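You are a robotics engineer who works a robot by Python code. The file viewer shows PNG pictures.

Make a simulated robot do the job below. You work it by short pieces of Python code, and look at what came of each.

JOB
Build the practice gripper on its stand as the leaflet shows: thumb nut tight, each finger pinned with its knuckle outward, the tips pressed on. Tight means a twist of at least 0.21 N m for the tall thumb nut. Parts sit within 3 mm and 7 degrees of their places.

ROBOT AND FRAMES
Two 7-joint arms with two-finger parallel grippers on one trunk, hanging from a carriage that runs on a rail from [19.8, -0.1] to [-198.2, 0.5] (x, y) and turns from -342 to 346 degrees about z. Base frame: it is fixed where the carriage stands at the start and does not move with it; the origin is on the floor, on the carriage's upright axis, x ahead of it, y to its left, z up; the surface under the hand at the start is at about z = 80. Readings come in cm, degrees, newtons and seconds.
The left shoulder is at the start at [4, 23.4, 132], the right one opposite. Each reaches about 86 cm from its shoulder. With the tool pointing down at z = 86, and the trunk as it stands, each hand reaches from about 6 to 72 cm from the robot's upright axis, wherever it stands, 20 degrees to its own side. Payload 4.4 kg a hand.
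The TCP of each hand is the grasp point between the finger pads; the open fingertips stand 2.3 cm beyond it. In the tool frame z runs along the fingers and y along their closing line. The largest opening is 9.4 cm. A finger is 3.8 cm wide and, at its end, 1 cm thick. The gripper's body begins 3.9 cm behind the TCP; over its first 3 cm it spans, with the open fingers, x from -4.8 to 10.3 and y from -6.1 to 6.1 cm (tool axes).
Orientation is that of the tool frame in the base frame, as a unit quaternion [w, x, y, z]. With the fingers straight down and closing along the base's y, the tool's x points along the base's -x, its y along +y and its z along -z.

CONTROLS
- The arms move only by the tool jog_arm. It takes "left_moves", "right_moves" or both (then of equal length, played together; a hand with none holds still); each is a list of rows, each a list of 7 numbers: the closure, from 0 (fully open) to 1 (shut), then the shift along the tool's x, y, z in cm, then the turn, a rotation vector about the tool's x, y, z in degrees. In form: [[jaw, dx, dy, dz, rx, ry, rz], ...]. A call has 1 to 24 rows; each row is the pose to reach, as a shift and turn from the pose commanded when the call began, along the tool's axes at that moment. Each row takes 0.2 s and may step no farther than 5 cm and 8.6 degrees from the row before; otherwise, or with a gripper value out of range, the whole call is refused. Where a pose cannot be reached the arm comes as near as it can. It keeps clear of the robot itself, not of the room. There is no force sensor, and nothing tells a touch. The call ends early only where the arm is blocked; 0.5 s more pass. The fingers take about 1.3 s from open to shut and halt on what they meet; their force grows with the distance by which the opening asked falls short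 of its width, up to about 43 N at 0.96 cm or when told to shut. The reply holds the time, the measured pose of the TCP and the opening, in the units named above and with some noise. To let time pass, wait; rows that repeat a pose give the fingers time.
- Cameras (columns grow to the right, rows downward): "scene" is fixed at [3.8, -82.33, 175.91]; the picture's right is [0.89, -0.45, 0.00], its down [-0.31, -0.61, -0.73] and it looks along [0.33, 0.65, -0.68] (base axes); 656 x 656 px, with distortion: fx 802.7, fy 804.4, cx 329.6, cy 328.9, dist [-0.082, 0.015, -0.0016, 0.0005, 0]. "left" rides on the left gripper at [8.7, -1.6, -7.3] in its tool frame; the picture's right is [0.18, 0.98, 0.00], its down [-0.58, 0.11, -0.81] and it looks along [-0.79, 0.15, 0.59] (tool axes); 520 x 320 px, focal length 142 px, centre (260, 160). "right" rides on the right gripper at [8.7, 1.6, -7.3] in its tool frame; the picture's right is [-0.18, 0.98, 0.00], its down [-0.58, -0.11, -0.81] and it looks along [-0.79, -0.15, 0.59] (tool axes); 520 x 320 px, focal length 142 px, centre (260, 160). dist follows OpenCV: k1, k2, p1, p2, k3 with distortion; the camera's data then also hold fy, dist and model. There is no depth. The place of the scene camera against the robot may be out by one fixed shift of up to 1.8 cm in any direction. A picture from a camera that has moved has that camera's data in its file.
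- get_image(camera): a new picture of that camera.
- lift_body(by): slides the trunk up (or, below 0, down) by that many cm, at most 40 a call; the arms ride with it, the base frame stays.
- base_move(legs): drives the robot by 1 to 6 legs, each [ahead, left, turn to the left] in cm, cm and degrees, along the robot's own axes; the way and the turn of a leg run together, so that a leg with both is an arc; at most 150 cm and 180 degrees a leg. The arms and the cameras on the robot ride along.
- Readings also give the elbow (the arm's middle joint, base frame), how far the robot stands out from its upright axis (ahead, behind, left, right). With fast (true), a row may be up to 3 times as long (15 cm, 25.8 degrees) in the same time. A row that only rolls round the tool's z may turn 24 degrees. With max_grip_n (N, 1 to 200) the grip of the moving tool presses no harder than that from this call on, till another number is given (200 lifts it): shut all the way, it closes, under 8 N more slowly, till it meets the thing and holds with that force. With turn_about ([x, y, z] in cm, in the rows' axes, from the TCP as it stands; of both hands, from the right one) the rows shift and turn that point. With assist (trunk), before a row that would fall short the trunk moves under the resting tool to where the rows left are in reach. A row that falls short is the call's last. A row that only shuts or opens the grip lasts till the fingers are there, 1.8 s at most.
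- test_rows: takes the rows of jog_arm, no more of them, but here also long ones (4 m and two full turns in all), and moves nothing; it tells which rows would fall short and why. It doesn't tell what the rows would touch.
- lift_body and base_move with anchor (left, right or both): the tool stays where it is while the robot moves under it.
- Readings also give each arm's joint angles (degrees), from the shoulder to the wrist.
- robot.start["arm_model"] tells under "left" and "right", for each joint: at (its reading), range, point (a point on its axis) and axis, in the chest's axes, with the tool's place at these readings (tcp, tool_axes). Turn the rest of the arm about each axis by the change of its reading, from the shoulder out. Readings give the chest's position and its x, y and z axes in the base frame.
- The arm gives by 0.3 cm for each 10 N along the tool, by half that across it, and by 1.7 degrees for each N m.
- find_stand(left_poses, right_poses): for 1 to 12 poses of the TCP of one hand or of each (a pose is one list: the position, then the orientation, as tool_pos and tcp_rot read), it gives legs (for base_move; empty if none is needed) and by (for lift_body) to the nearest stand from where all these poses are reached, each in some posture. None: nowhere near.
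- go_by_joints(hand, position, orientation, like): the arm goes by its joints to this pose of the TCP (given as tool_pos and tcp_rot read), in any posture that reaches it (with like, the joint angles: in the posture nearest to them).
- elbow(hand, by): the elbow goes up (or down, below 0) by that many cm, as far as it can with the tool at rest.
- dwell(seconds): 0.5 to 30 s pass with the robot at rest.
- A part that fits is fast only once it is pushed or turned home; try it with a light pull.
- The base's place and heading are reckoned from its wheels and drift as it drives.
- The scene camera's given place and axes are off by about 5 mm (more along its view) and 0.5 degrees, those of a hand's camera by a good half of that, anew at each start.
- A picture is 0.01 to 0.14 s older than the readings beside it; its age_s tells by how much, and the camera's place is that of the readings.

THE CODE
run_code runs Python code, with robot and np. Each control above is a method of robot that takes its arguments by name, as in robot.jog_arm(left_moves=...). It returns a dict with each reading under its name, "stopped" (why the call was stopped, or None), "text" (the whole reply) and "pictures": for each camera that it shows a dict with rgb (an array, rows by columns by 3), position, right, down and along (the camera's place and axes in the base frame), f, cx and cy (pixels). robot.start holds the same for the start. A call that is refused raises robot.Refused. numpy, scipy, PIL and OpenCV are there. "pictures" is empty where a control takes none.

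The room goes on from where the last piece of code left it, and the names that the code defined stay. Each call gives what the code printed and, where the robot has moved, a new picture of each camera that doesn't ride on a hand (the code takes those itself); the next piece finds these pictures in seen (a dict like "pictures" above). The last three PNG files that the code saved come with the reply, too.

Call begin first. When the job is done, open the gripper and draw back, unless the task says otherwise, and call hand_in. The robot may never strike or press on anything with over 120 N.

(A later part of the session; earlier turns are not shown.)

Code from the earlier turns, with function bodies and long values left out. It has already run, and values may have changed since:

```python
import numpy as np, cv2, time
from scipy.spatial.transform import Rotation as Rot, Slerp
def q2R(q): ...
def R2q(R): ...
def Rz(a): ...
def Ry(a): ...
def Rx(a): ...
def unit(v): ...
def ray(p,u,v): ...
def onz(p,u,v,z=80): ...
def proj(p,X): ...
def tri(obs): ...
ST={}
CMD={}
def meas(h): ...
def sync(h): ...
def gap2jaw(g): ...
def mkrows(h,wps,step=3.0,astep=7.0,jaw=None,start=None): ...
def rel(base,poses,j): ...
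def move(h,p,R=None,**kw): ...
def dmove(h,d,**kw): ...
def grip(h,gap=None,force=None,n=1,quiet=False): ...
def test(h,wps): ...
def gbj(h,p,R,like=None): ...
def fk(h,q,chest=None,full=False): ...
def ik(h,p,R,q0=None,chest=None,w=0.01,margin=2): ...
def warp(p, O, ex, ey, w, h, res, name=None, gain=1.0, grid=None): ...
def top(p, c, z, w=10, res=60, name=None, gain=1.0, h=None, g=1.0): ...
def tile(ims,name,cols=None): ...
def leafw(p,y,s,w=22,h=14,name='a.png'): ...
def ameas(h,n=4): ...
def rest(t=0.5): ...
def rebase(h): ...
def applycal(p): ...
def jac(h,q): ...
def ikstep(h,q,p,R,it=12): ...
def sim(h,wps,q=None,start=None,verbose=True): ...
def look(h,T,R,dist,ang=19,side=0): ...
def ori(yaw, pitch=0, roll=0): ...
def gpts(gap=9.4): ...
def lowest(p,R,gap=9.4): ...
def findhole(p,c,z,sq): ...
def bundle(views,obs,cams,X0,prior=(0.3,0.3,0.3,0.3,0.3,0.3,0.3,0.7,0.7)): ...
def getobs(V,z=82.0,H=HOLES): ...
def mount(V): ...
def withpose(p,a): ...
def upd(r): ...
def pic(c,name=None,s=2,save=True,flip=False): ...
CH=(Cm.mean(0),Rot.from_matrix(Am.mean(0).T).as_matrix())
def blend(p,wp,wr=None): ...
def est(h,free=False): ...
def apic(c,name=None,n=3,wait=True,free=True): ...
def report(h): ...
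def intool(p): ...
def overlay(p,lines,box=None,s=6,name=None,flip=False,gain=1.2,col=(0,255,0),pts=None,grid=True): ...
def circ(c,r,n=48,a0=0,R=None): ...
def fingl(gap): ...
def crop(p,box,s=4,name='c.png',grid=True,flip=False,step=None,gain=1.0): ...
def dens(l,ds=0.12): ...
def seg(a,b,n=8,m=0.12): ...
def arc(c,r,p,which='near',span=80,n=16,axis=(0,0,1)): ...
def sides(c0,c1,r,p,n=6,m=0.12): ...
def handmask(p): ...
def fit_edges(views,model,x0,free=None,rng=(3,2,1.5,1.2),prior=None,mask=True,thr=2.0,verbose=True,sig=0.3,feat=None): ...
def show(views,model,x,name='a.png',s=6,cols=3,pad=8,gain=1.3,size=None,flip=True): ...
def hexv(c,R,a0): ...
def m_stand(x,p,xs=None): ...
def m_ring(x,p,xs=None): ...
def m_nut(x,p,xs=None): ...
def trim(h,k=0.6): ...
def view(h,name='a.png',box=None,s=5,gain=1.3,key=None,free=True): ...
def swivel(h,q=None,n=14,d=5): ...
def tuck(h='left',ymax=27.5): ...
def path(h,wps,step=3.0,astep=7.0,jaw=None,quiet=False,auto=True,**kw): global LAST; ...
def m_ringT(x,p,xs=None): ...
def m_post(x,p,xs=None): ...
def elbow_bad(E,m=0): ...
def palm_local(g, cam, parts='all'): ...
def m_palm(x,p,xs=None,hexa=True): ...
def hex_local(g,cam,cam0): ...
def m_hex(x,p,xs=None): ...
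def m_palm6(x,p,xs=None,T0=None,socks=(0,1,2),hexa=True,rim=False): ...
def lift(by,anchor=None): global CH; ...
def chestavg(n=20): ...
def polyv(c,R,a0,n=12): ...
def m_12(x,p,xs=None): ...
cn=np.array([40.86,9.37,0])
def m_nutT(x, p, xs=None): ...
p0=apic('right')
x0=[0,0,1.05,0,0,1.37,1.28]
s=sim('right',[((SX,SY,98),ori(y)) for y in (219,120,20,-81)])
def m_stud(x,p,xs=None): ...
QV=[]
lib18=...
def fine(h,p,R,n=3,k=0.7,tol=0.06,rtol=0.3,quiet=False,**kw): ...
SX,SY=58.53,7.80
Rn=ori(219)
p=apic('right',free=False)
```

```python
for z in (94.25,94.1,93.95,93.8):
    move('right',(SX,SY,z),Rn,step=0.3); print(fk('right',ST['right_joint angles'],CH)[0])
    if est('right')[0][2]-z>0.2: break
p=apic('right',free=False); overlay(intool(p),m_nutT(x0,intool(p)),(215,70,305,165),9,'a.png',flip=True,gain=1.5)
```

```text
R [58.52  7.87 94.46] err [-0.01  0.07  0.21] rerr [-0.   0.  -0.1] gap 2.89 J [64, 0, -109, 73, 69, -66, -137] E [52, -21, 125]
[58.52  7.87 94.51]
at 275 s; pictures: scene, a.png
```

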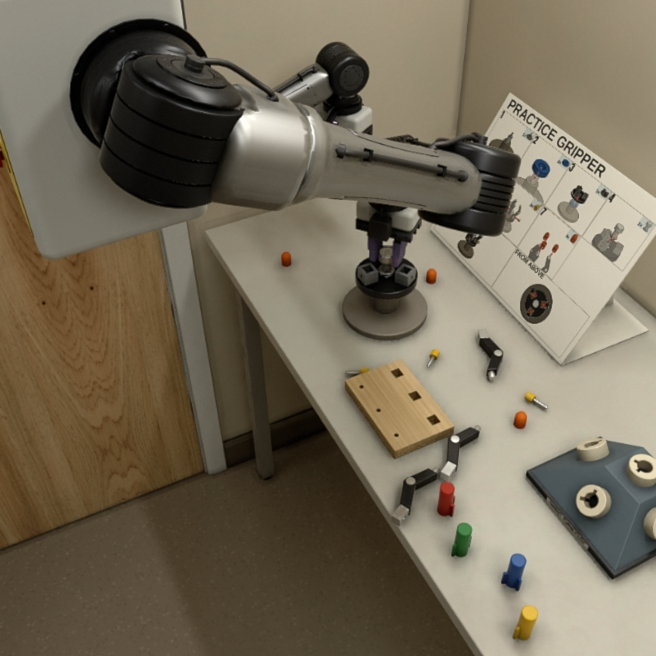

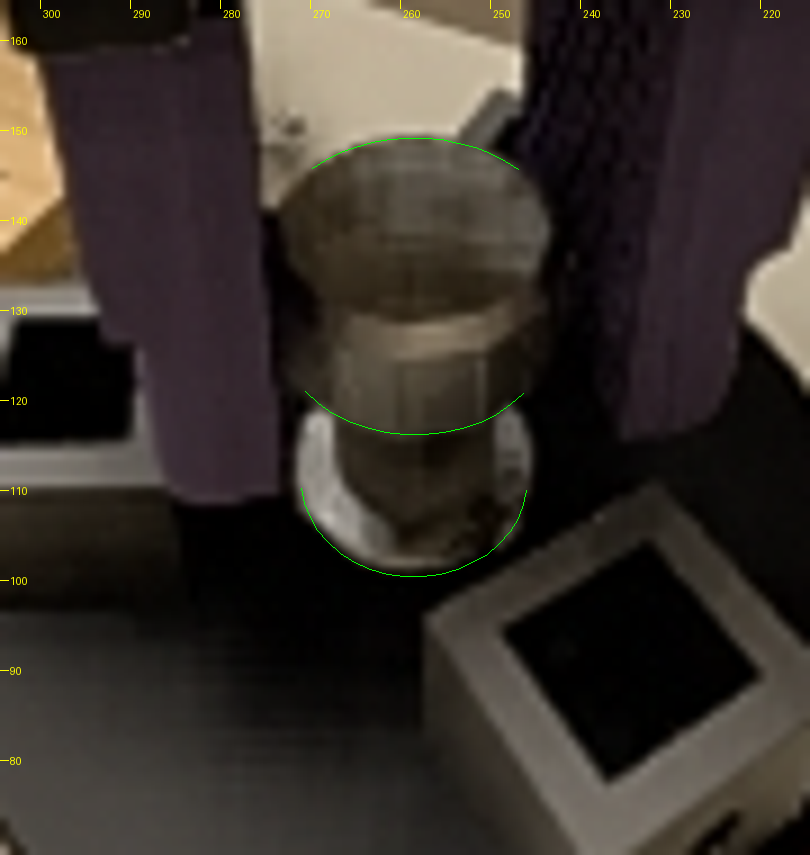

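```python
def tw(h='right'):
    P,R=est(h); F=fk(h,ST[h+'_joint angles'],CH); pc,Rc=CMD[h]
    return P,Rot.from_matrix(F[1]@Rc.T).as_rotvec(degrees=True),Rot.from_matrix(R@Rc.T).as_rotvec(degrees=True)
def stroke(y0,y1,dy=30,push=0.15,stop=0.45,zmin=93.6):
    y=y0; z=CMD['right'][0][2]
    while y>y1+.01:
        y=max(y1,y-dy)
        move('right',(SX,SY,z),ori(y),quiet=True,astep=8)
        P,e,e2=tw(); print('yaw',y,'zc %.2f'%z,'P',P,'twist fk %.2f est %.2f'%(e[2],e2[2]),'tilt',e2[:2].round(1),'gap',ST['right_finger_gap'])
        if e[2]>stop: print('twist'); return y
        z=max(zmin,min(z,0.5*z+0.5*(P[2]-push)))
    return y
y=stroke(219,-81)
p=apic('right',free=False); overlay(intool(p),m_nutT(x0,intool(p)),(195,50,325,165),7,'a.png',flip=True,gain=1.5)
xw=fit_edges([p],lambda x,p,xs=None:m_palm6(x,p,xs,hexa=False),[SX,SY,87.42,0,0,0],free=[0,1,5])
```

```text
yaw 189 zc 94.25 P [58.55  7.83 94.46] twist fk 0.12 est 0.18 tilt [-0.  0.] gap 2.89
yaw 159 zc 94.25 P [58.56  7.85 94.45] twist fk 0.36 est 0.37 tilt [-0.1 -0. ] gap 2.89
yaw 129 zc 94.25 P [58.51  7.82 94.4 ] twist fk 0.37 est 0.36 tilt [-0.2  0.1] gap 2.89
yaw 99 zc 94.25 P [58.55  7.84 94.43] twist fk 0.45 est 0.46 tilt [-0.1  0.1] gap 2.89
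yaw 69 zc 94.25 P [58.55  7.78 94.44] twist fk 0.25 est 0.27 tilt [-0.   0.1] gap 2.89
yaw 39 zc 94.25 P [58.56  7.86 94.41] twist fk 0.48 est 0.49 tilt [-0.1  0.1] gap 2.89
twist
fit [58.53  7.78 87.42  0.    0.   -0.37] sd [0.01 0.01 0.1 ] medpx 0.21 n 115
at 282 s; pictures: scene, a.png
```

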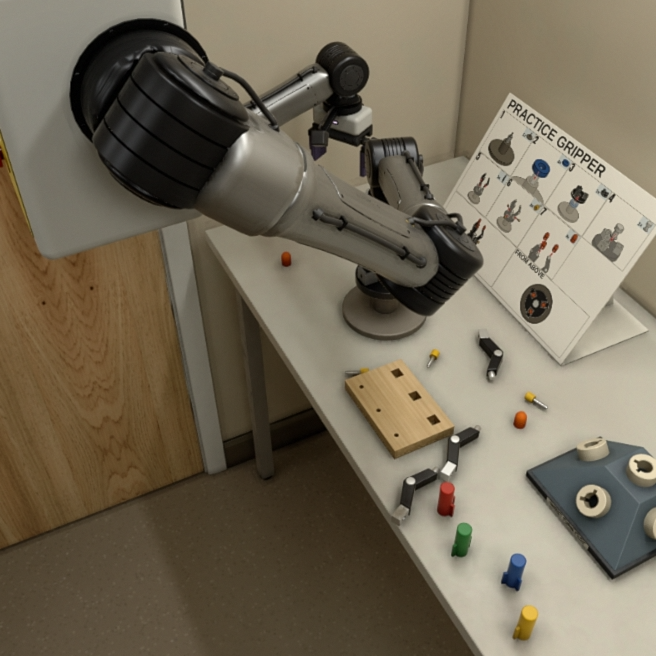

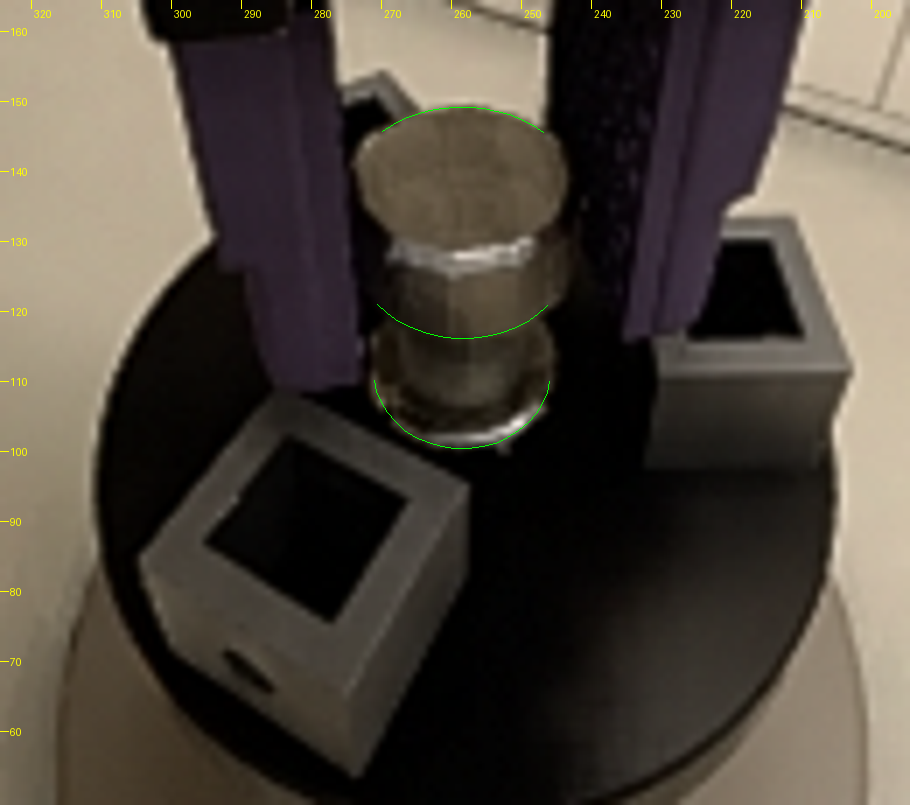

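```python
y=stroke(39,-81,stop=0.85)
z0=CMD['right'][0][2]
for z in (94.4,94.6):
    move('right',(SX,SY,z),ori(y),step=0.3)
move('right',(SX,SY,94.35),ori(y),step=0.3)
```

```text
yaw 9 zc 94.25 P [58.59  7.89 94.43] twist fk 0.27 est 0.31 tilt [0.1 0.1] gap 2.89
yaw -21 zc 94.25 P [58.57  7.85 94.34] twist fk 0.32 est 0.30 tilt [0.  0.2] gap 2.89
yaw -51 zc 94.22 P [58.56  7.88 94.36] twist fk 0.31 est 0.26 tilt [0.1 0.1] gap 2.89
yaw -81 zc 94.21 P [58.55  7.87 94.33] twist fk -0.07 est -0.02 tilt [0.1 0. ] gap 2.89
R [58.55  7.87 94.33] err [ 0.02  0.07 -0.07] rerr [ 0.1  0.  -0.1] gap 2.89 J [32, -4, -58, 73, 25, -94, 137] E [39, -18, 111]
R [58.57  7.88 94.38] err [ 0.04  0.08 -0.22] rerr [ 0.2 -0.   0. ] gap 2.89 J [32, -4, -57, 73, 25, -94, 137] E [39, -18, 111]
R [58.54  7.95 94.34] err [ 0.01  0.15 -0.01] rerr [0.1 0.1 0. ] gap 2.89 J [32, -4, -57, 73, 25, -94, 137] E [39, -19, 111]
at 288 s; pictures: scene
```

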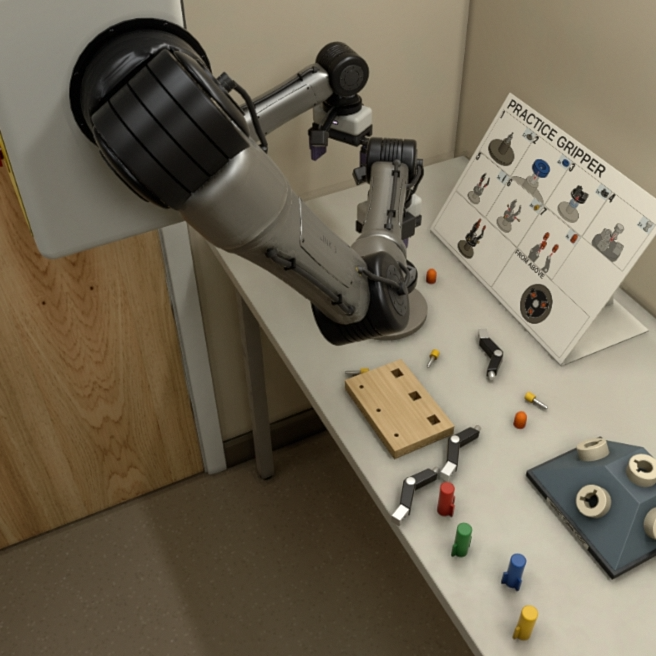

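```python
def regrip(y0,y1,z,force=12):
    grip('right',4.6,quiet=True)
    path('right',[((SX,SY,z),ori(a)) for a in np.linspace(y0,y1,4)[1:]],astep=8,quiet=True)
    fine('right',(SX,SY,z),ori(y1),quiet=True)
    grip('right',None,force=force)
regrip(-81,219,94.35)
y=stroke(219,-81,push=0.05,stop=0.85)
z=est('right')[0][2]
regrip(y,219,z)
y=stroke(219,-81,dy=20,push=0.05,stop=0.85)
p=apic('right',free=False); overlay(intool(p),m_nutT(x0,intool(p)),(195,50,325,165),7,'a.png',flip=True,gain=1.5)
xw=fit_edges([p],lambda x,p,xs=None:m_palm6(x,p,xs,hexa=False),[SX,SY,87.42,0,0,0],free=[0,1,5])
```

```text
R [58.48  7.81 94.29] err [-0.05  0.01 -0.06] rerr [ 0. -0. -0.] gap 2.9 J [64, 0, -109, 73, 69, -66, -137] E [52, -21, 125]
yaw 189 zc 94.35 P [58.49  7.86 94.23] twist fk 0.13 est 0.11 tilt [-0. -0.] gap 2.9
yaw 159 zc 94.27 P [58.46  7.8  94.17] twist fk -0.07 est -0.08 tilt [-0.1 -0.1] gap 2.9
yaw 129 zc 94.19 P [58.56  7.85 94.19] twist fk -0.08 est -0.08 tilt [0.4 0.1] gap 2.9
yaw 99 zc 94.16 P [58.58  7.86 94.15] twist fk -0.06 est -0.07 tilt [ 0.3 -0. ] gap 2.9
yaw 69 zc 94.13 P [58.52  7.89 94.15] twist fk -0.12 est -0.11 tilt [ 0.2 -0. ] gap 2.9
yaw 39 zc 94.11 P [58.61  7.84 94.16] twist fk -0.11 est -0.14 tilt [0.3 0.1] gap 2.9
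yaw 9 zc 94.11 P [58.57  7.81 94.08] twist fk 0.04 est 0.01 tilt [ 0.3 -0. ] gap 2.9
yaw -21 zc 94.07 P [58.61  7.81 94.05] twist fk -0.18 est -0.19 tilt [ 0.1 -0.1] gap 2.89
yaw -51 zc 94.04 P [58.57  7.74 94.02] twist fk -0.13 est -0.11 tilt [ 0.1 -0.1] gap 2.89
yaw -81 zc 94.00 P [58.52  7.78 93.99] twist fk 0.04 est 0.05 tilt [0.1 0. ] gap 2.9
R [58.57  7.84 94.02] err [0.04 0.04 0.03] rerr [0.  0.4 0. ] gap 2.91 J [64, 0, -109, 72, 69, -66, -138] E [51, -21, 125]
yaw 199 zc 93.99 P [58.56  7.84 94.01] twist fk -0.00 est -0.00 tilt [0.1 0.2] gap 2.91
yaw 179 zc 93.97 P [58.56  7.81 93.98] twist fk 0.01 est -0.00 tilt [0.2 0.3] gap 2.91
yaw 159 zc 93.95 P [58.59  7.86 94.  ] twist fk -0.13 est -0.15 tilt [0.1 0.4] gap 2.91
yaw 139 zc 93.95 P [58.58  7.87 93.99] twist fk -0.18 est -0.19 tilt [0.2 0.2] gap 2.91
yaw 119 zc 93.95 P [58.6   7.82 93.96] twist fk -0.04 est -0.05 tilt [0.2 0.1] gap 2.91
yaw 99 zc 93.93 P [58.61  7.88 93.94] twist fk -0.22 est -0.23 tilt [0.2 0.1] gap 2.91
yaw 79 zc 93.91 P [58.54  7.89 93.93] twist fk 0.13 est 0.13 tilt [0.1 0. ] gap 2.91
yaw 59 zc 93.90 P [58.55  7.84 93.93] twist fk 0.08 est 0.08 tilt [-0.   0.2] gap 2.91
yaw 39 zc 93.89 P [58.55  7.86 93.92] twist fk 0.04 est 0.03 tilt [0.1 0.1] gap 2.91
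yaw 19 zc 93.88 P [58.55  7.89 93.94] twist fk -0.03 est -0.05 tilt [ 0.1 -0. ] gap 2.91
yaw -1 zc 93.88 P [58.6   7.87 93.94] twist fk -0.03 est -0.03 tilt [ 0.2 -0. ] gap 2.91
yaw -21 zc 93.88 P [58.49  7.84 93.92] twist fk -0.15 est -0.17 tilt [ 0.2 -0.1] gap 2.91
yaw -41 zc 93.87 P [58.59  7.86 93.94] twist fk -0.20 est -0.20 tilt [ 0.2 -0.1] gap 2.91
yaw -61 zc 93.87 P [58.59  7.86 93.88] twist fk -0.14 est -0.15 tilt [0.  0.3] gap 2.91
yaw -81 zc 93.85 P [58.54  7.84 93.87] twist fk -0.09 est -0.09 tilt [0.1 0.2] gap 2.91
fit [58.5   7.88 87.42  0.    0.   -0.06] sd [0.01 0.01 0.12] medpx 0.35 n 113
at 340 s; pictures: scene, a.png
```

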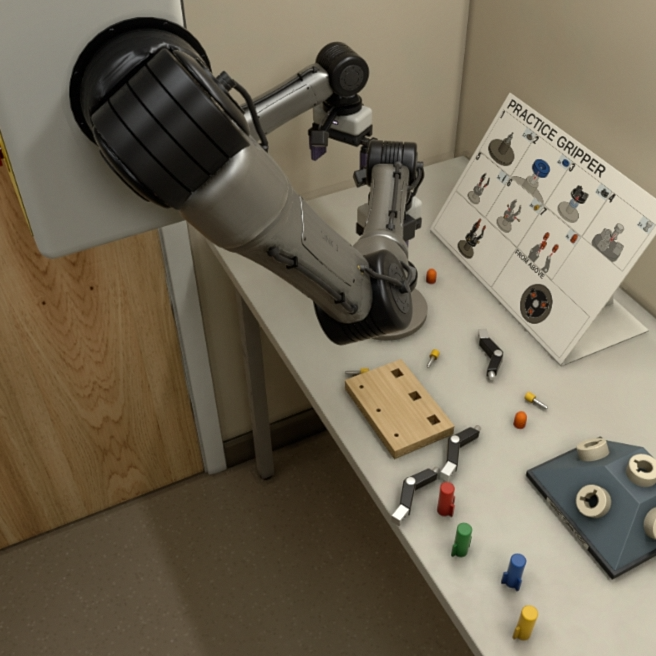

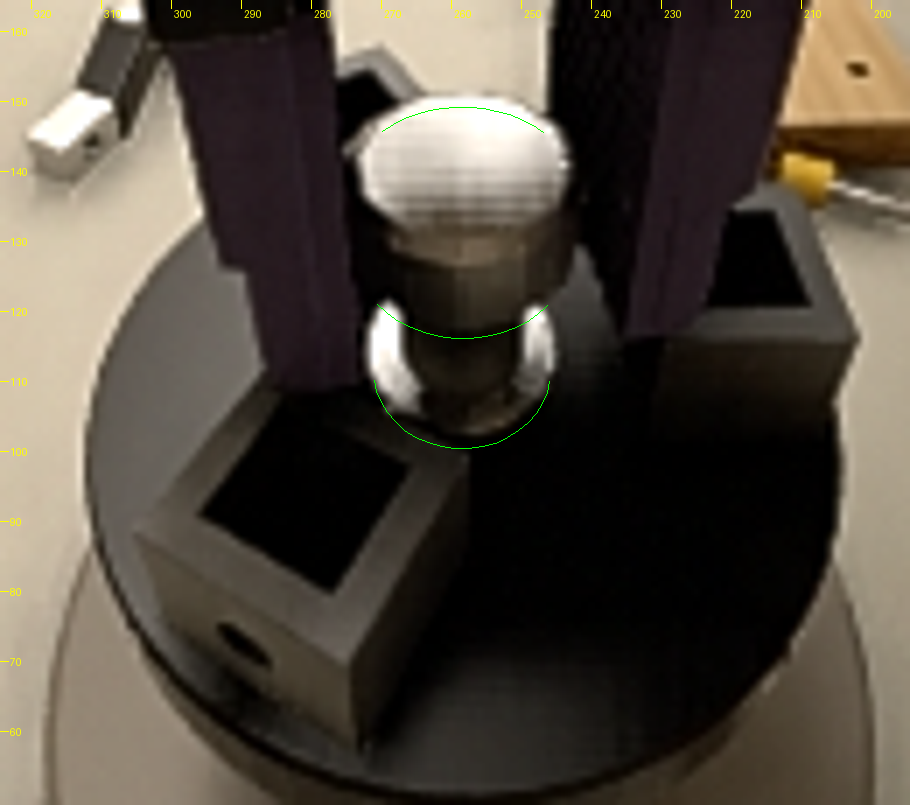

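```python
def stroke(y0,y1,dy=15,stop=0.45,pitch=0.125):
    y=y0; z=CMD['right'][0][2]; g0=ST['right_finger_gap']
    while y>y1+.01:
        y=max(y1,y-dy); z-=pitch*dy/360
        move('right',(SX,SY,z),ori(y),quiet=True,astep=5)
        P,e,e2=tw(); print('yaw',y,'zc %.2f'%z,'P',P,'twist fk %.2f est %.2f'%(e[2],e2[2]),'tilt',e2[:2].round(1),'gap',ST['right_finger_gap'])
        if e[2]>stop or ST['right_finger_gap']>g0+0.03: print('twist'); return y
    return y
regrip(-81,219,94.0,force=14)
y=stroke(219,-81,dy=12)
p=apic('right',free=False); overlay(intool(p),m_nutT(x0,intool(p)),(195,50,325,165),7,'a.png',flip=True,gain=1.5)
xw=fit_edges([p],lambda x,p,xs=None:m_palm6(x,p,xs,hexa=False),[SX,SY,87.42,0,0,0],free=[0,1,5])
```

```text
R [58.52  7.72 93.96] err [-0.01 -0.08 -0.04] rerr [-0.   0.5  0.1] gap 2.92 J [64, 0, -109, 72, 70, -65, -138] E [51, -20, 125]
yaw 207 zc 94.00 P [58.44  7.82 93.88] twist fk -0.12 est -0.14 tilt [0.1 0.5] gap 2.92
yaw 195 zc 93.99 P [58.42  7.8  93.87] twist fk 0.13 est 0.15 tilt [0.1 0.5] gap 2.92
yaw 183 zc 93.99 P [58.46  7.87 93.92] twist fk -0.16 est -0.12 tilt [-0.1  0.4] gap 2.91
yaw 171 zc 93.98 P [58.47  7.88 93.88] twist fk 0.04 est 0.05 tilt [0.  0.5] gap 2.87
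yaw 159 zc 93.98 P [58.49  7.85 93.87] twist fk 0.02 est 0.02 tilt [0.  0.2] gap 2.87
yaw 147 zc 93.98 P [58.5   7.9  93.97] twist fk 0.02 est 0.02 tilt [0.  0.2] gap 2.89
yaw 135 zc 93.97 P [58.52  7.87 93.99] twist fk -0.13 est -0.15 tilt [-0.1  0.4] gap 2.88
yaw 123 zc 93.97 P [58.5   7.88 94.  ] twist fk -0.08 est -0.09 tilt [0.2 0.3] gap 2.88
yaw 111 zc 93.96 P [58.51  7.88 93.98] twist fk -0.22 est -0.22 tilt [-0.   0.3] gap 2.88
yaw 99 zc 93.96 P [58.53  7.9  94.01] twist fk -0.12 est -0.16 tilt [0.2 0.4] gap 2.89
yaw 87 zc 93.95 P [58.53  7.86 93.97] twist fk -0.22 est -0.17 tilt [0.3 0.3] gap 2.89
yaw 75 zc 93.95 P [58.55  7.86 93.98] twist fk -0.32 est -0.30 tilt [0.2 0.3] gap 2.89
yaw 63 zc 93.95 P [58.52  7.84 93.92] twist fk -0.29 est -0.27 tilt [0.  0.3] gap 2.89
yaw 51 zc 93.94 P [58.54  7.86 93.95] twist fk -0.25 est -0.23 tilt [0.  0.2] gap 2.89
yaw 39 zc 93.94 P [58.55  7.75 93.87] twist fk -0.15 est -0.17 tilt [-0.   0.1] gap 2.89
yaw 27 zc 93.93 P [58.57  7.76 93.88] twist fk -0.18 est -0.18 tilt [-0.  0.] gap 2.87
yaw 15 zc 93.93 P [58.58  7.76 93.96] twist fk -0.24 est -0.26 tilt [-0.1  0.2] gap 2.92
yaw 3 zc 93.93 P [58.61  7.76 93.98] twist fk -0.23 est -0.24 tilt [0.1 0.1] gap 2.92
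yaw -9 zc 93.92 P [58.63  7.75 93.97] twist fk -0.25 est -0.22 tilt [0.1 0. ] gap 2.92
yaw -21 zc 93.92 P [58.58  7.77 93.89] twist fk -0.21 est -0.21 tilt [-0.2  0.3] gap 2.92
yaw -33 zc 93.91 P [58.55  7.74 93.88] twist fk 0.05 est 0.07 tilt [-0.1  0.3] gap 2.92
yaw -45 zc 93.91 P [58.59  7.71 93.89] twist fk -0.01 est 0.02 tilt [-0.   0.3] gap 2.92
yaw -57 zc 93.90 P [58.56  7.73 93.85] twist fk 0.09 est 0.10 tilt [0.  0.3] gap 2.92
yaw -69 zc 93.90 P [58.59  7.76 93.91] twist fk -0.19 est -0.20 tilt [0.1 0.2] gap 2.92
yaw -81 zc 93.90 P [58.56  7.72 93.87] twist fk -0.22 est -0.23 tilt [0.1 0.3] gap 2.92
fit [58.53  7.78 87.42  0.    0.   -0.03] sd [0.01 0.01 0.12] medpx 0.40 n 113
at 377 s; pictures: scene, a.png
```

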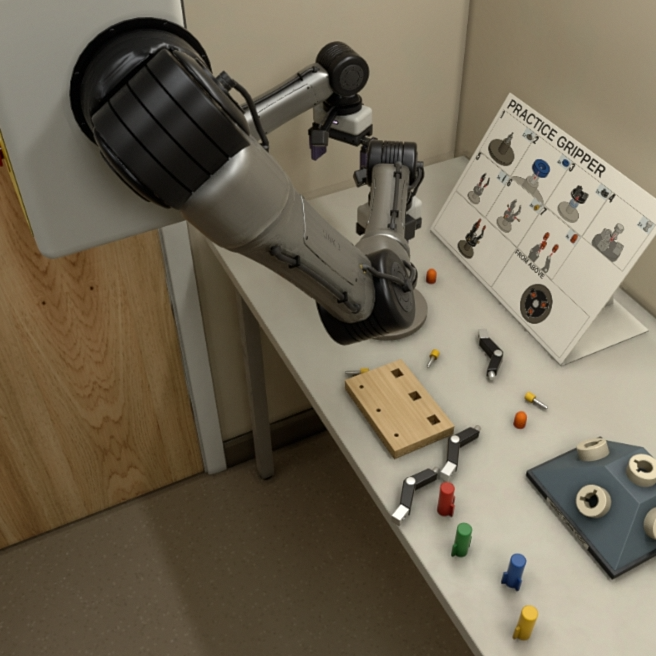

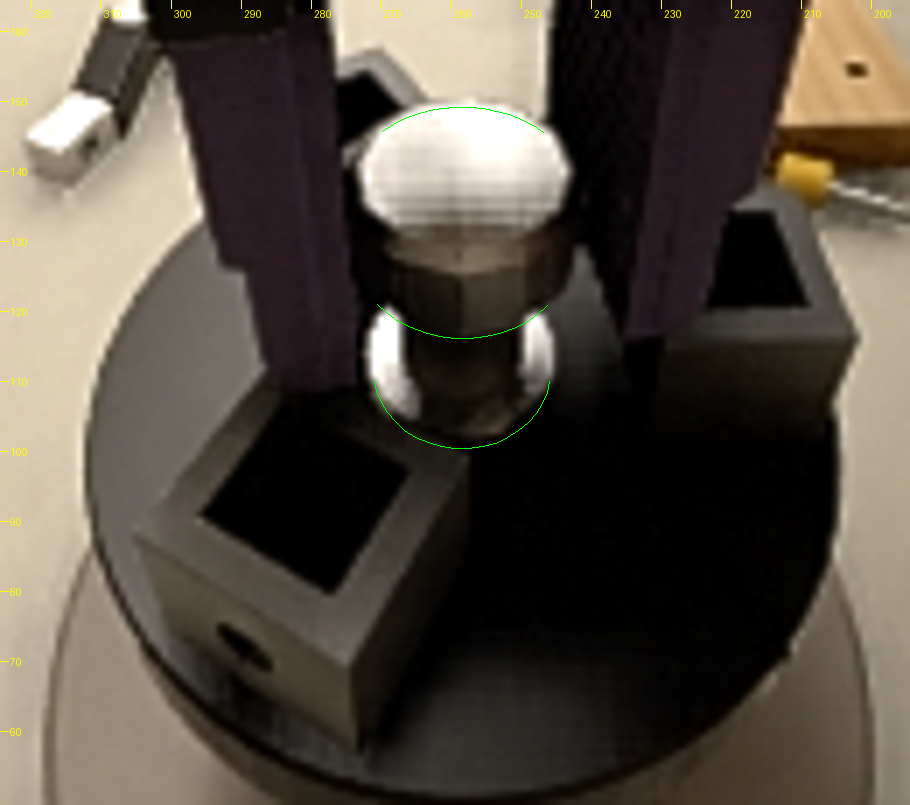

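```python
regrip(-81,219,93.95,force=14)
y=stroke(219,-81,dy=12,stop=0.35)
p=apic('right',free=False); overlay(intool(p),m_nutT(x0,intool(p)),(195,50,325,165),7,'a.png',flip=True,gain=1.5)
xw=fit_edges([p],lambda x,p,xs=None:m_palm6(x,p,xs,hexa=False),[SX,SY,87.42,0,0,0],free=[0,1,5])
```

```text
R [58.48  7.72 93.99] err [-0.05 -0.08  0.04] rerr [0.1 0.  0.3] gap 2.86 J [65, 0, -110, 73, 70, -64, -137] E [52, -21, 125]
yaw 207 zc 93.95 P [58.47  7.78 94.02] twist fk -0.01 est -0.02 tilt [0.2 0. ] gap 2.86
yaw 195 zc 93.94 P [58.45  7.78 93.97] twist fk 0.14 est 0.15 tilt [0.2 0.1] gap 2.86
yaw 183 zc 93.94 P [58.44  7.79 94.01] twist fk 0.15 est 0.13 tilt [0.1 0.3] gap 2.86
yaw 171 zc 93.93 P [58.48  7.81 94.02] twist fk 0.03 est 0.04 tilt [0.  0.3] gap 2.86
yaw 159 zc 93.93 P [58.47  7.85 94.05] twist fk 0.28 est 0.28 tilt [0.2 0.2] gap 2.86
yaw 147 zc 93.93 P [58.47  7.86 94.06] twist fk 0.09 est 0.10 tilt [0.3 0.1] gap 2.86
yaw 135 zc 93.92 P [58.49  7.85 93.94] twist fk 0.02 est 0.04 tilt [0.2 0. ] gap 2.86
yaw 123 zc 93.92 P [58.48  7.88 93.94] twist fk -0.02 est -0.06 tilt [0.1 0.1] gap 2.89
twist
fit [58.56  7.74 87.42  0.    0.   -0.29] sd [0.01 0.01 0.2 ] medpx 0.27 n 76
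at 398 s; pictures: scene, a.png
```

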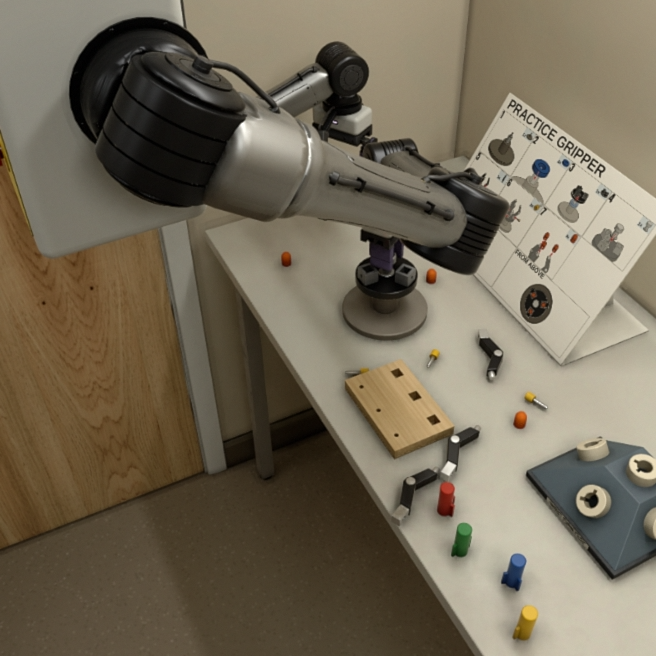

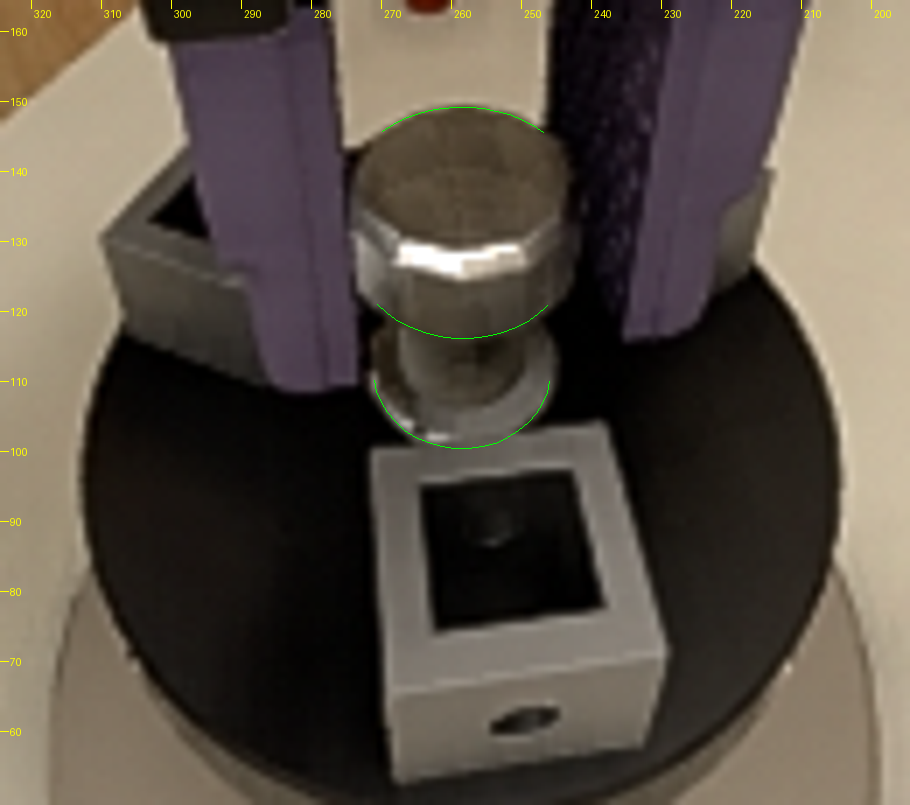

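```python
def stroke(y0,y1,dy=15,stop=0.45,pitch=0.125):
    y=y0; z=CMD['right'][0][2]
    while y>y1+.01:
        y=max(y1,y-dy); z-=pitch*dy/360
        move('right',(SX,SY,z),ori(y),quiet=True,astep=5)
        P,e,e2=tw(); print('yaw',y,'zc %.2f'%z,'P',P,'twist fk %.2f est %.2f'%(e[2],e2[2]),'tilt',e2[:2].round(1),'gap',ST['right_finger_gap'])
        if e[2]>stop or ST['right_finger_gap']>2.97: print('twist'); return y
    return y
y=stroke(123,-81,dy=12,stop=0.42)
p=apic('right',free=False); overlay(intool(p),m_nutT(x0,intool(p)),(195,50,325,165),7,'a.png',flip=True,gain=1.5)
xw=fit_edges([p],lambda x,p,xs=None:m_palm6(x,p,xs,hexa=False),[SX,SY,87.42,0,0,0],free=[0,1,5])
```

```text
yaw 111 zc 93.91 P [58.51  7.85 93.95] twist fk 0.01 est 0.04 tilt [0.2 0. ] gap 2.89
yaw 99 zc 93.91 P [58.58  7.79 93.88] twist fk -0.10 est -0.09 tilt [ 0.2 -0. ] gap 2.89
yaw 87 zc 93.90 P [58.59  7.81 93.99] twist fk 0.35 est 0.32 tilt [0.3 0.1] gap 2.89
yaw 75 zc 93.90 P [58.65  7.81 94.02] twist fk 0.20 est 0.18 tilt [0.2 0.1] gap 2.89
yaw 63 zc 93.90 P [58.62  7.78 93.97] twist fk 0.13 est 0.11 tilt [0.2 0. ] gap 2.89
yaw 51 zc 93.89 P [58.6   7.81 93.87] twist fk -0.05 est -0.01 tilt [0.2 0. ] gap 2.89
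yaw 39 zc 93.89 P [58.59  7.77 93.83] twist fk 0.07 est 0.05 tilt [-0.1  0.1] gap 2.89
yaw 27 zc 93.88 P [58.62  7.76 93.83] twist fk 0.07 est 0.11 tilt [0. 0.] gap 2.89
yaw 15 zc 93.88 P [58.63  7.78 93.85] twist fk -0.01 est -0.02 tilt [ 0.1 -0. ] gap 2.89
yaw 3 zc 93.88 P [58.63  7.77 93.93] twist fk 0.04 est 0.02 tilt [ 0.1 -0.1] gap 2.89
yaw -9 zc 93.87 P [58.63  7.8  93.93] twist fk 0.05 est 0.01 tilt [ 0.  -0.1] gap 2.89
yaw -21 zc 93.87 P [58.6   7.84 94.01] twist fk 0.23 est 0.24 tilt [ 0.  -0.1] gap 2.89
yaw -33 zc 93.86 P [58.58  7.8  93.92] twist fk 0.46 est 0.47 tilt [0.2 0.2] gap 2.89
twist
fit [58.49  7.82 87.42  0.    0.   -0.51] sd [0.01 0.01 0.1 ] medpx 0.25 n 118
at 410 s; pictures: scene, a.png
```

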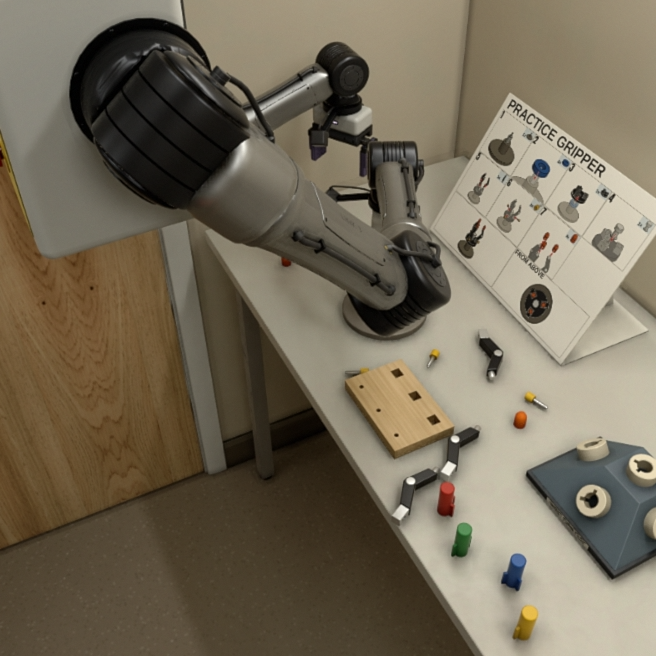

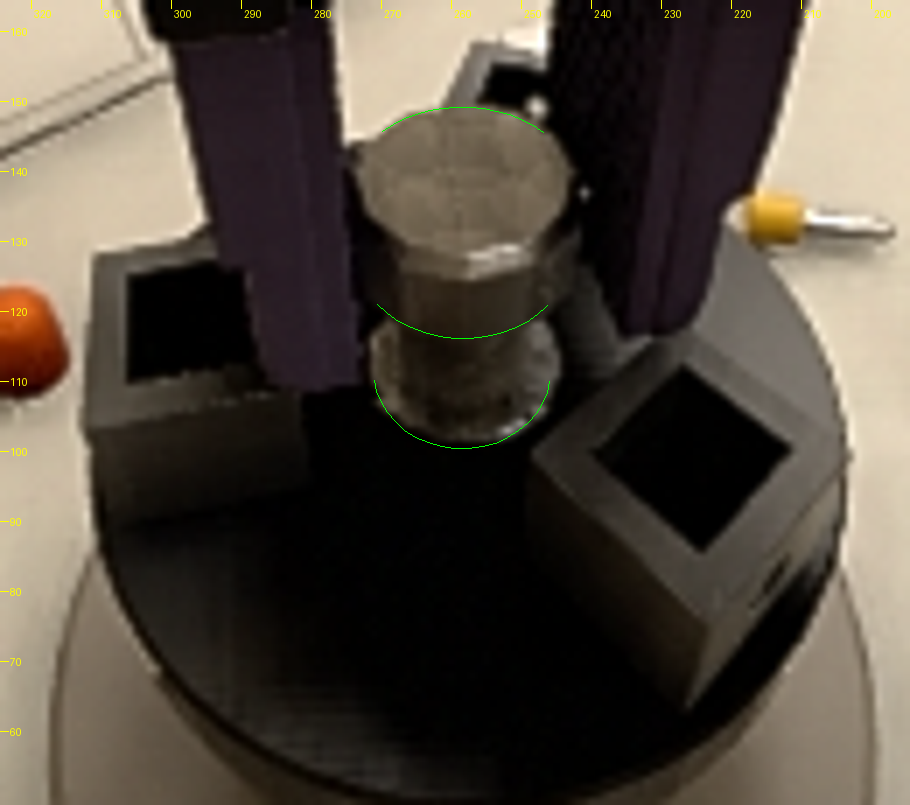

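```python
y=stroke(-33,-65,dy=4,stop=0.85)
p=apic('right',free=False); overlay(intool(p),m_nutT(x0,intool(p)),(195,50,325,165),7,'a.png',flip=True,gain=1.5)
xw=fit_edges([p],lambda x,p,xs=None:m_palm6(x,p,xs,hexa=False),[SX,SY,87.42,0,0,0],free=[0,1,5])
```

```text
yaw -37 zc 93.86 P [58.56  7.82 93.96] twist fk 0.60 est 0.61 tilt [0.2 0.3] gap 2.89
yaw -41 zc 93.86 P [58.61  7.76 93.92] twist fk 0.32 est 0.34 tilt [0.2 0.2] gap 2.89
yaw -45 zc 93.86 P [58.63  7.75 93.94] twist fk 0.55 est 0.60 tilt [0.2 0.2] gap 2.89
yaw -49 zc 93.86 P [58.59  7.79 93.97] twist fk 0.23 est 0.27 tilt [0.2 0.2] gap 2.89
yaw -53 zc 93.86 P [58.53  7.75 93.92] twist fk 0.59 est 0.66 tilt [0.3 0.1] gap 2.89
yaw -57 zc 93.85 P [58.57  7.69 93.86] twist fk 0.03 est 0.03 tilt [0.1 0.2] gap 2.91
yaw -61 zc 93.85 P [58.6   7.68 93.81] twist fk 0.25 est 0.28 tilt [0.3 0.2] gap 2.89
yaw -65 zc 93.85 P [58.63  7.68 93.85] twist fk 0.55 est 0.61 tilt [0.  0.2] gap 2.89
fit [58.49  7.87 87.42  0.    0.   -0.56] sd [0.01 0.01 0.11] medpx 0.32 n 141
at 415 s; pictures: scene, a.png
```

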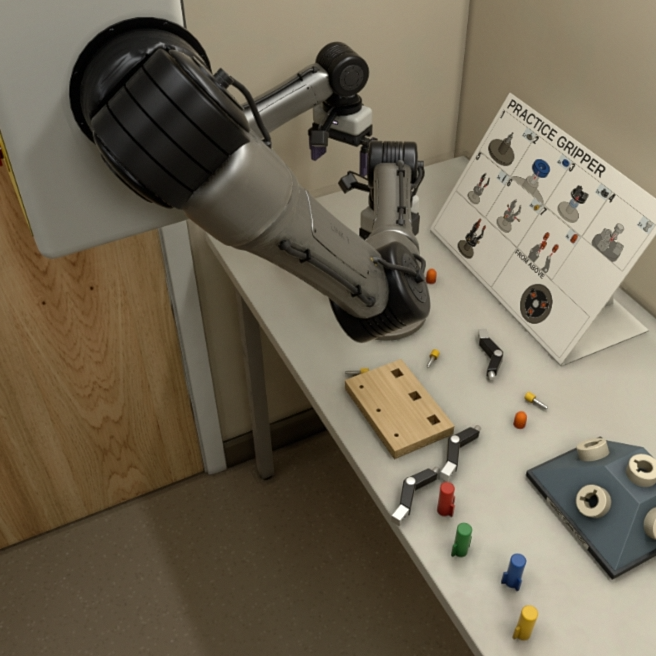

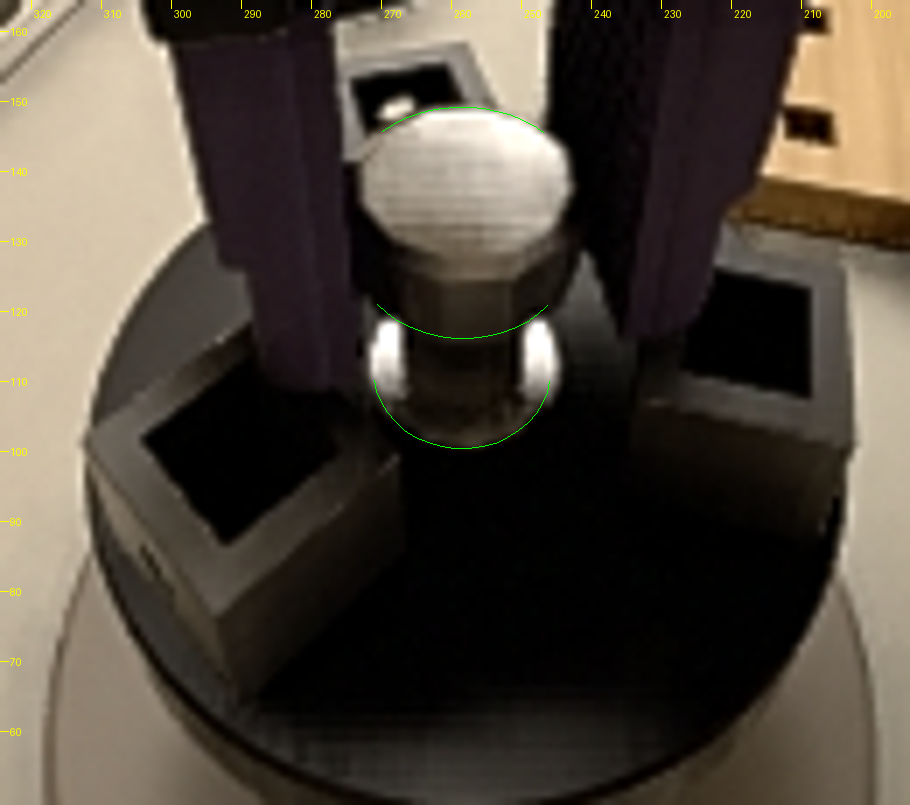

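```python
regrip(-65,205,93.9,force=14)
y=stroke(205,25,dy=6,stop=0.9)
p=apic('right',free=False); overlay(intool(p),m_nutT(x0,intool(p)),(195,50,325,165),7,'a.png',flip=True,gain=1.5)
xw=fit_edges([p],lambda x,p,xs=None:m_palm6(x,p,xs,hexa=False),[SX,SY,87.42,0,0,0],free=[0,1,5])
```

```text
R [58.53  7.84 93.94] err [-0.    0.04  0.04] rerr [ 0.1 -0.1  0.3] gap 2.91 J [64, 0, -109, 73, 68, -66, -124] E [51, -21, 125]
yaw 199 zc 93.90 P [58.44  7.82 93.93] twist fk 0.39 est 0.37 tilt [ 0.1 -0.1] gap 2.91
yaw 193 zc 93.90 P [58.49  7.85 94.05] twist fk 0.46 est 0.45 tilt [ 0.1 -0. ] gap 2.87
yaw 187 zc 93.89 P [58.45  7.81 93.99] twist fk 0.50 est 0.48 tilt [0.1 0. ] gap 2.92
yaw 181 zc 93.89 P [58.36  7.8  93.97] twist fk 0.63 est 0.59 tilt [ 0.1 -0. ] gap 2.93
yaw 175 zc 93.89 P [58.37  7.79 93.96] twist fk 0.24 est 0.26 tilt [-0.1  0.2] gap 2.93
yaw 169 zc 93.89 P [58.5   7.81 94.05] twist fk 0.29 est 0.30 tilt [ 0.1 -0. ] gap 2.93
yaw 163 zc 93.89 P [58.44  7.87 94.02] twist fk 0.41 est 0.43 tilt [ 0.2 -0. ] gap 2.93
yaw 157 zc 93.88 P [58.51  7.82 93.99] twist fk 0.22 est 0.20 tilt [0.  0.3] gap 2.93
yaw 151 zc 93.88 P [58.44  7.86 93.93] twist fk 0.34 est 0.36 tilt [ 0.2 -0. ] gap 2.9
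yaw 145 zc 93.88 P [58.56  7.81 93.97] twist fk 0.29 est 0.30 tilt [0.2 0. ] gap 2.91
yaw 139 zc 93.88 P [58.55  7.79 93.94] twist fk 0.17 est 0.16 tilt [0.2 0. ] gap 2.91
yaw 133 zc 93.88 P [58.57  7.81 93.98] twist fk 0.31 est 0.32 tilt [-0.   0.1] gap 2.93
yaw 127 zc 93.87 P [58.64  7.77 93.98] twist fk 0.26 est 0.27 tilt [-0.1  0.1] gap 2.91
yaw 121 zc 93.87 P [58.57  7.83 93.97] twist fk 0.30 est 0.31 tilt [0. 0.] gap 2.91
yaw 115 zc 93.87 P [58.55  7.87 93.94] twist fk 0.20 est 0.24 tilt [0. 0.] gap 2.9
yaw 109 zc 93.87 P [58.56  7.78 93.97] twist fk 0.49 est 0.50 tilt [ 0.1 -0.1] gap 2.89
yaw 103 zc 93.86 P [58.5   7.72 93.92] twist fk 0.30 est 0.31 tilt [ 0.  -0.1] gap 2.89
yaw 97 zc 93.86 P [58.45  7.82 93.92] twist fk 0.38 est 0.38 tilt [ 0.1 -0.2] gap 2.89
yaw 91 zc 93.86 P [58.47  7.74 93.94] twist fk 0.43 est 0.44 tilt [-0.2 -0.2] gap 2.89
yaw 85 zc 93.86 P [58.49  7.83 93.96] twist fk 0.36 est 0.37 tilt [0. 0.] gap 2.89
yaw 79 zc 93.86 P [58.57  7.71 93.89] twist fk 0.16 est 0.20 tilt [ 0.  -0.1] gap 2.91
yaw 73 zc 93.85 P [58.6   7.73 93.9 ] twist fk 0.51 est 0.50 tilt [ 0.1 -0.2] gap 2.9
yaw 67 zc 93.85 P [58.5   7.77 93.87] twist fk 0.68 est 0.68 tilt [ 0.  -0.4] gap 2.9
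yaw 61 zc 93.85 P [58.5   7.76 93.89] twist fk 0.26 est 0.24 tilt [-0.  -0.1] gap 2.93
yaw 55 zc 93.85 P [58.59  7.79 93.99] twist fk 0.24 est 0.26 tilt [-0.2 -0. ] gap 2.93
yaw 49 zc 93.85 P [58.58  7.77 93.97] twist fk 0.27 est 0.27 tilt [-0.2  0. ] gap 2.92
yaw 43 zc 93.84 P [58.49  7.76 93.92] twist fk 0.14 est 0.15 tilt [-0.2  0. ] gap 2.9
yaw 37 zc 93.84 P [58.53  7.77 94.  ] twist fk 0.49 est 0.51 tilt [-0.1  0. ] gap 2.9
yaw 31 zc 93.84 P [58.5   7.77 93.99] twist fk 0.61 est 0.60 tilt [-0.2  0.1] gap 2.9
yaw 25 zc 93.84 P [58.46  7.77 93.96] twist fk 0.46 est 0.45 tilt [-0.2  0.1] gap 2.91
fit [58.52  7.8  87.42  0.    0.   -1.26] sd [0.01 0.01 0.13] medpx 0.30 n 85
at 450 s; pictures: scene, a.png
```

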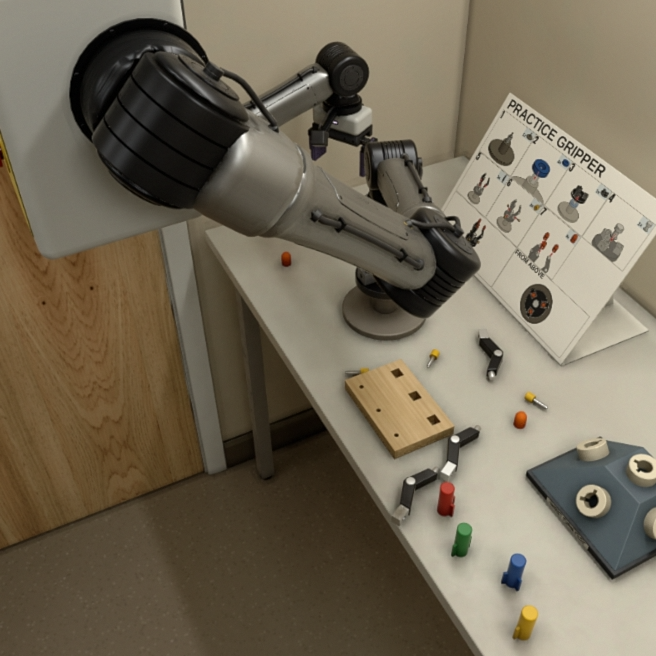

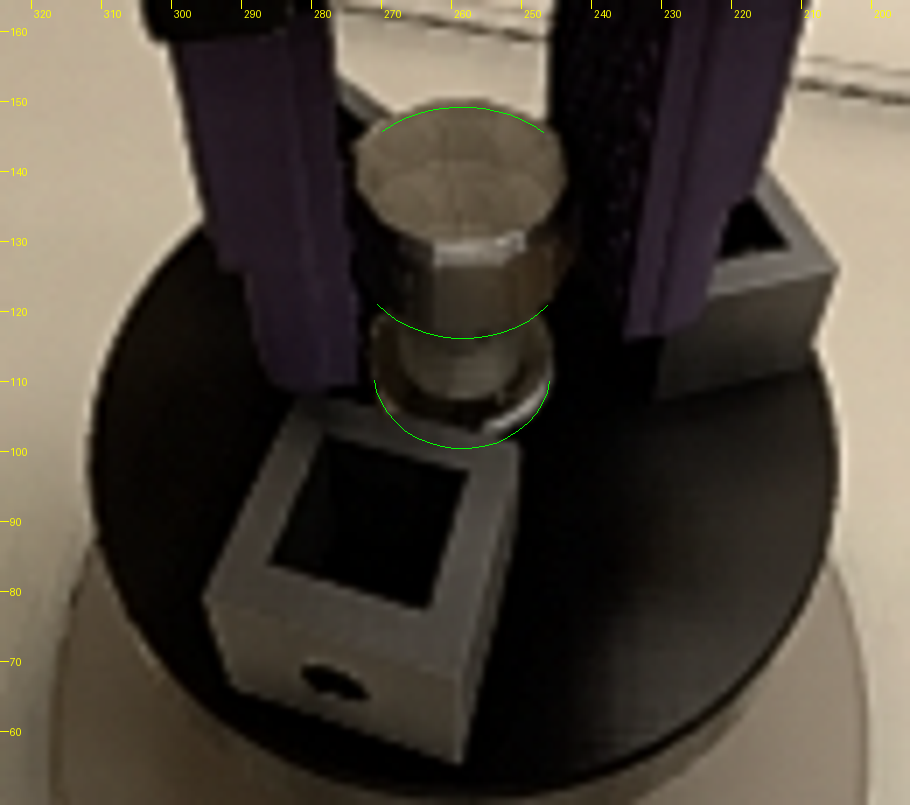

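```python
ims=[]
def nutpic():
    p=apic('right',free=False,n=4)
    return top(p,(SX,SY),92.85,w=4,res=75,gain=1.6)
ims.append(nutpic())
for yy in (20,15,10,5):
    stroke(yy+5,yy,dy=5,stop=2); ims.append(nutpic())
tile(ims,'a.png',5)
```

```text
yaw 20 zc 93.84 P [58.48  7.86 93.99] twist fk 0.41 est 0.40 tilt [-0.   0.2] gap 2.92
yaw 15 zc 93.83 P [58.53  7.82 94.02] twist fk 0.24 est 0.22 tilt [-0.   0.2] gap 2.9
yaw 10 zc 93.83 P [58.47  7.81 93.91] twist fk 0.63 est 0.65 tilt [0.  0.3] gap 2.9
yaw 5 zc 93.83 P [58.5   7.88 93.96] twist fk 0.34 est 0.36 tilt [0.  0.2] gap 2.91
at 455 s; pictures: scene, a.png
```

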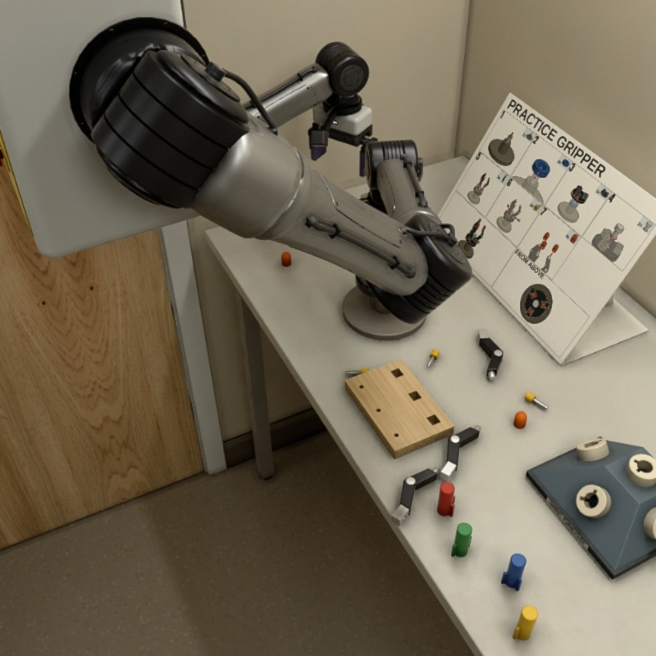

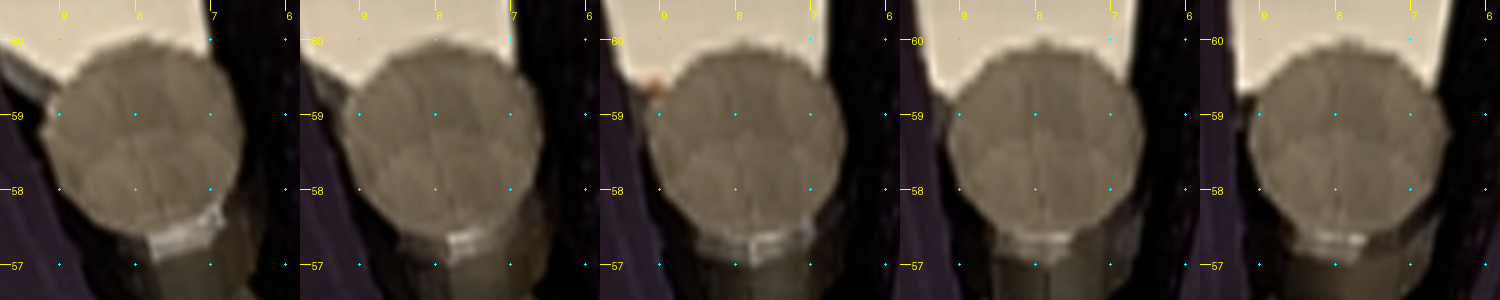

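```python
move('right',(SX,SY,93.93),ori(5))
grip('right',None,force=28)
ims=[]
for yy in range(2,-34,-3):
    stroke(yy+3,yy,dy=3,stop=2,pitch=0); ims.append(nutpic())
    if tw()[1][2]>1.3: break
tile(ims,'a.png',6)
p=apic('right',free=False)
xw=fit_edges([p],lambda x,p,xs=None:m_palm6(x,p,xs,hexa=False),[SX,SY,87.42,0,0,-1],free=[0,1,5])
```

```text
R [58.51  7.85 93.96] err [-0.02  0.05  0.03] rerr [-0.   0.2  0.3] gap 2.9 J [45, 2, -79, 72, 44, -84, 64] E [45, -21, 116]
R [58.45  7.85 93.92] err [-0.08  0.05 -0.01] rerr [-0.   0.3  0.4] gap 2.85 J [45, 2, -79, 72, 44, -84, 64] E [45, -21, 116]
yaw 2 zc 93.93 P [58.49  7.87 93.96] twist fk 0.74 est 0.71 tilt [-0.   0.3] gap 2.85
yaw -1 zc 93.93 P [58.52  7.87 93.96] twist fk 0.79 est 0.78 tilt [0.  0.3] gap 2.85
yaw -4 zc 93.93 P [58.52  7.9  93.98] twist fk 0.86 est 0.87 tilt [-0.   0.1] gap 2.85
yaw -7 zc 93.93 P [58.5   7.86 93.95] twist fk 0.77 est 0.78 tilt [0.1 0.2] gap 2.85
yaw -10 zc 93.93 P [58.46  7.89 93.92] twist fk 0.77 est 0.75 tilt [0.  0.2] gap 2.85
yaw -13 zc 93.93 P [58.46  7.84 93.91] twist fk 0.93 est 0.94 tilt [-0.   0.1] gap 2.85
yaw -16 zc 93.93 P [58.51  7.86 93.92] twist fk 0.88 est 0.90 tilt [0.1 0.3] gap 2.85
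yaw -19 zc 93.93 P [58.48  7.83 93.89] twist fk 1.06 est 1.09 tilt [-0.1 -0.1] gap 2.85
yaw -22 zc 93.93 P [58.51  7.86 93.93] twist fk 0.85 est 0.79 tilt [ 0.1 -0. ] gap 2.85
yaw -25 zc 93.93 P [58.51  7.88 93.96] twist fk 1.17 est 1.19 tilt [0.2 0. ] gap 2.85
yaw -28 zc 93.93 P [58.43  7.81 93.92] twist fk 0.87 est 0.85 tilt [0.2 0.1] gap 2.86
yaw -31 zc 93.93 P [58.51  7.77 93.94] twist fk 0.97 est 0.97 tilt [0.  0.1] gap 2.87
fit [58.45  7.8  87.42  0.    0.   -2.37] sd [0.01 0.01 0.1 ] medpx 0.27 n 118
at 469 s; pictures: scene, a.png
```

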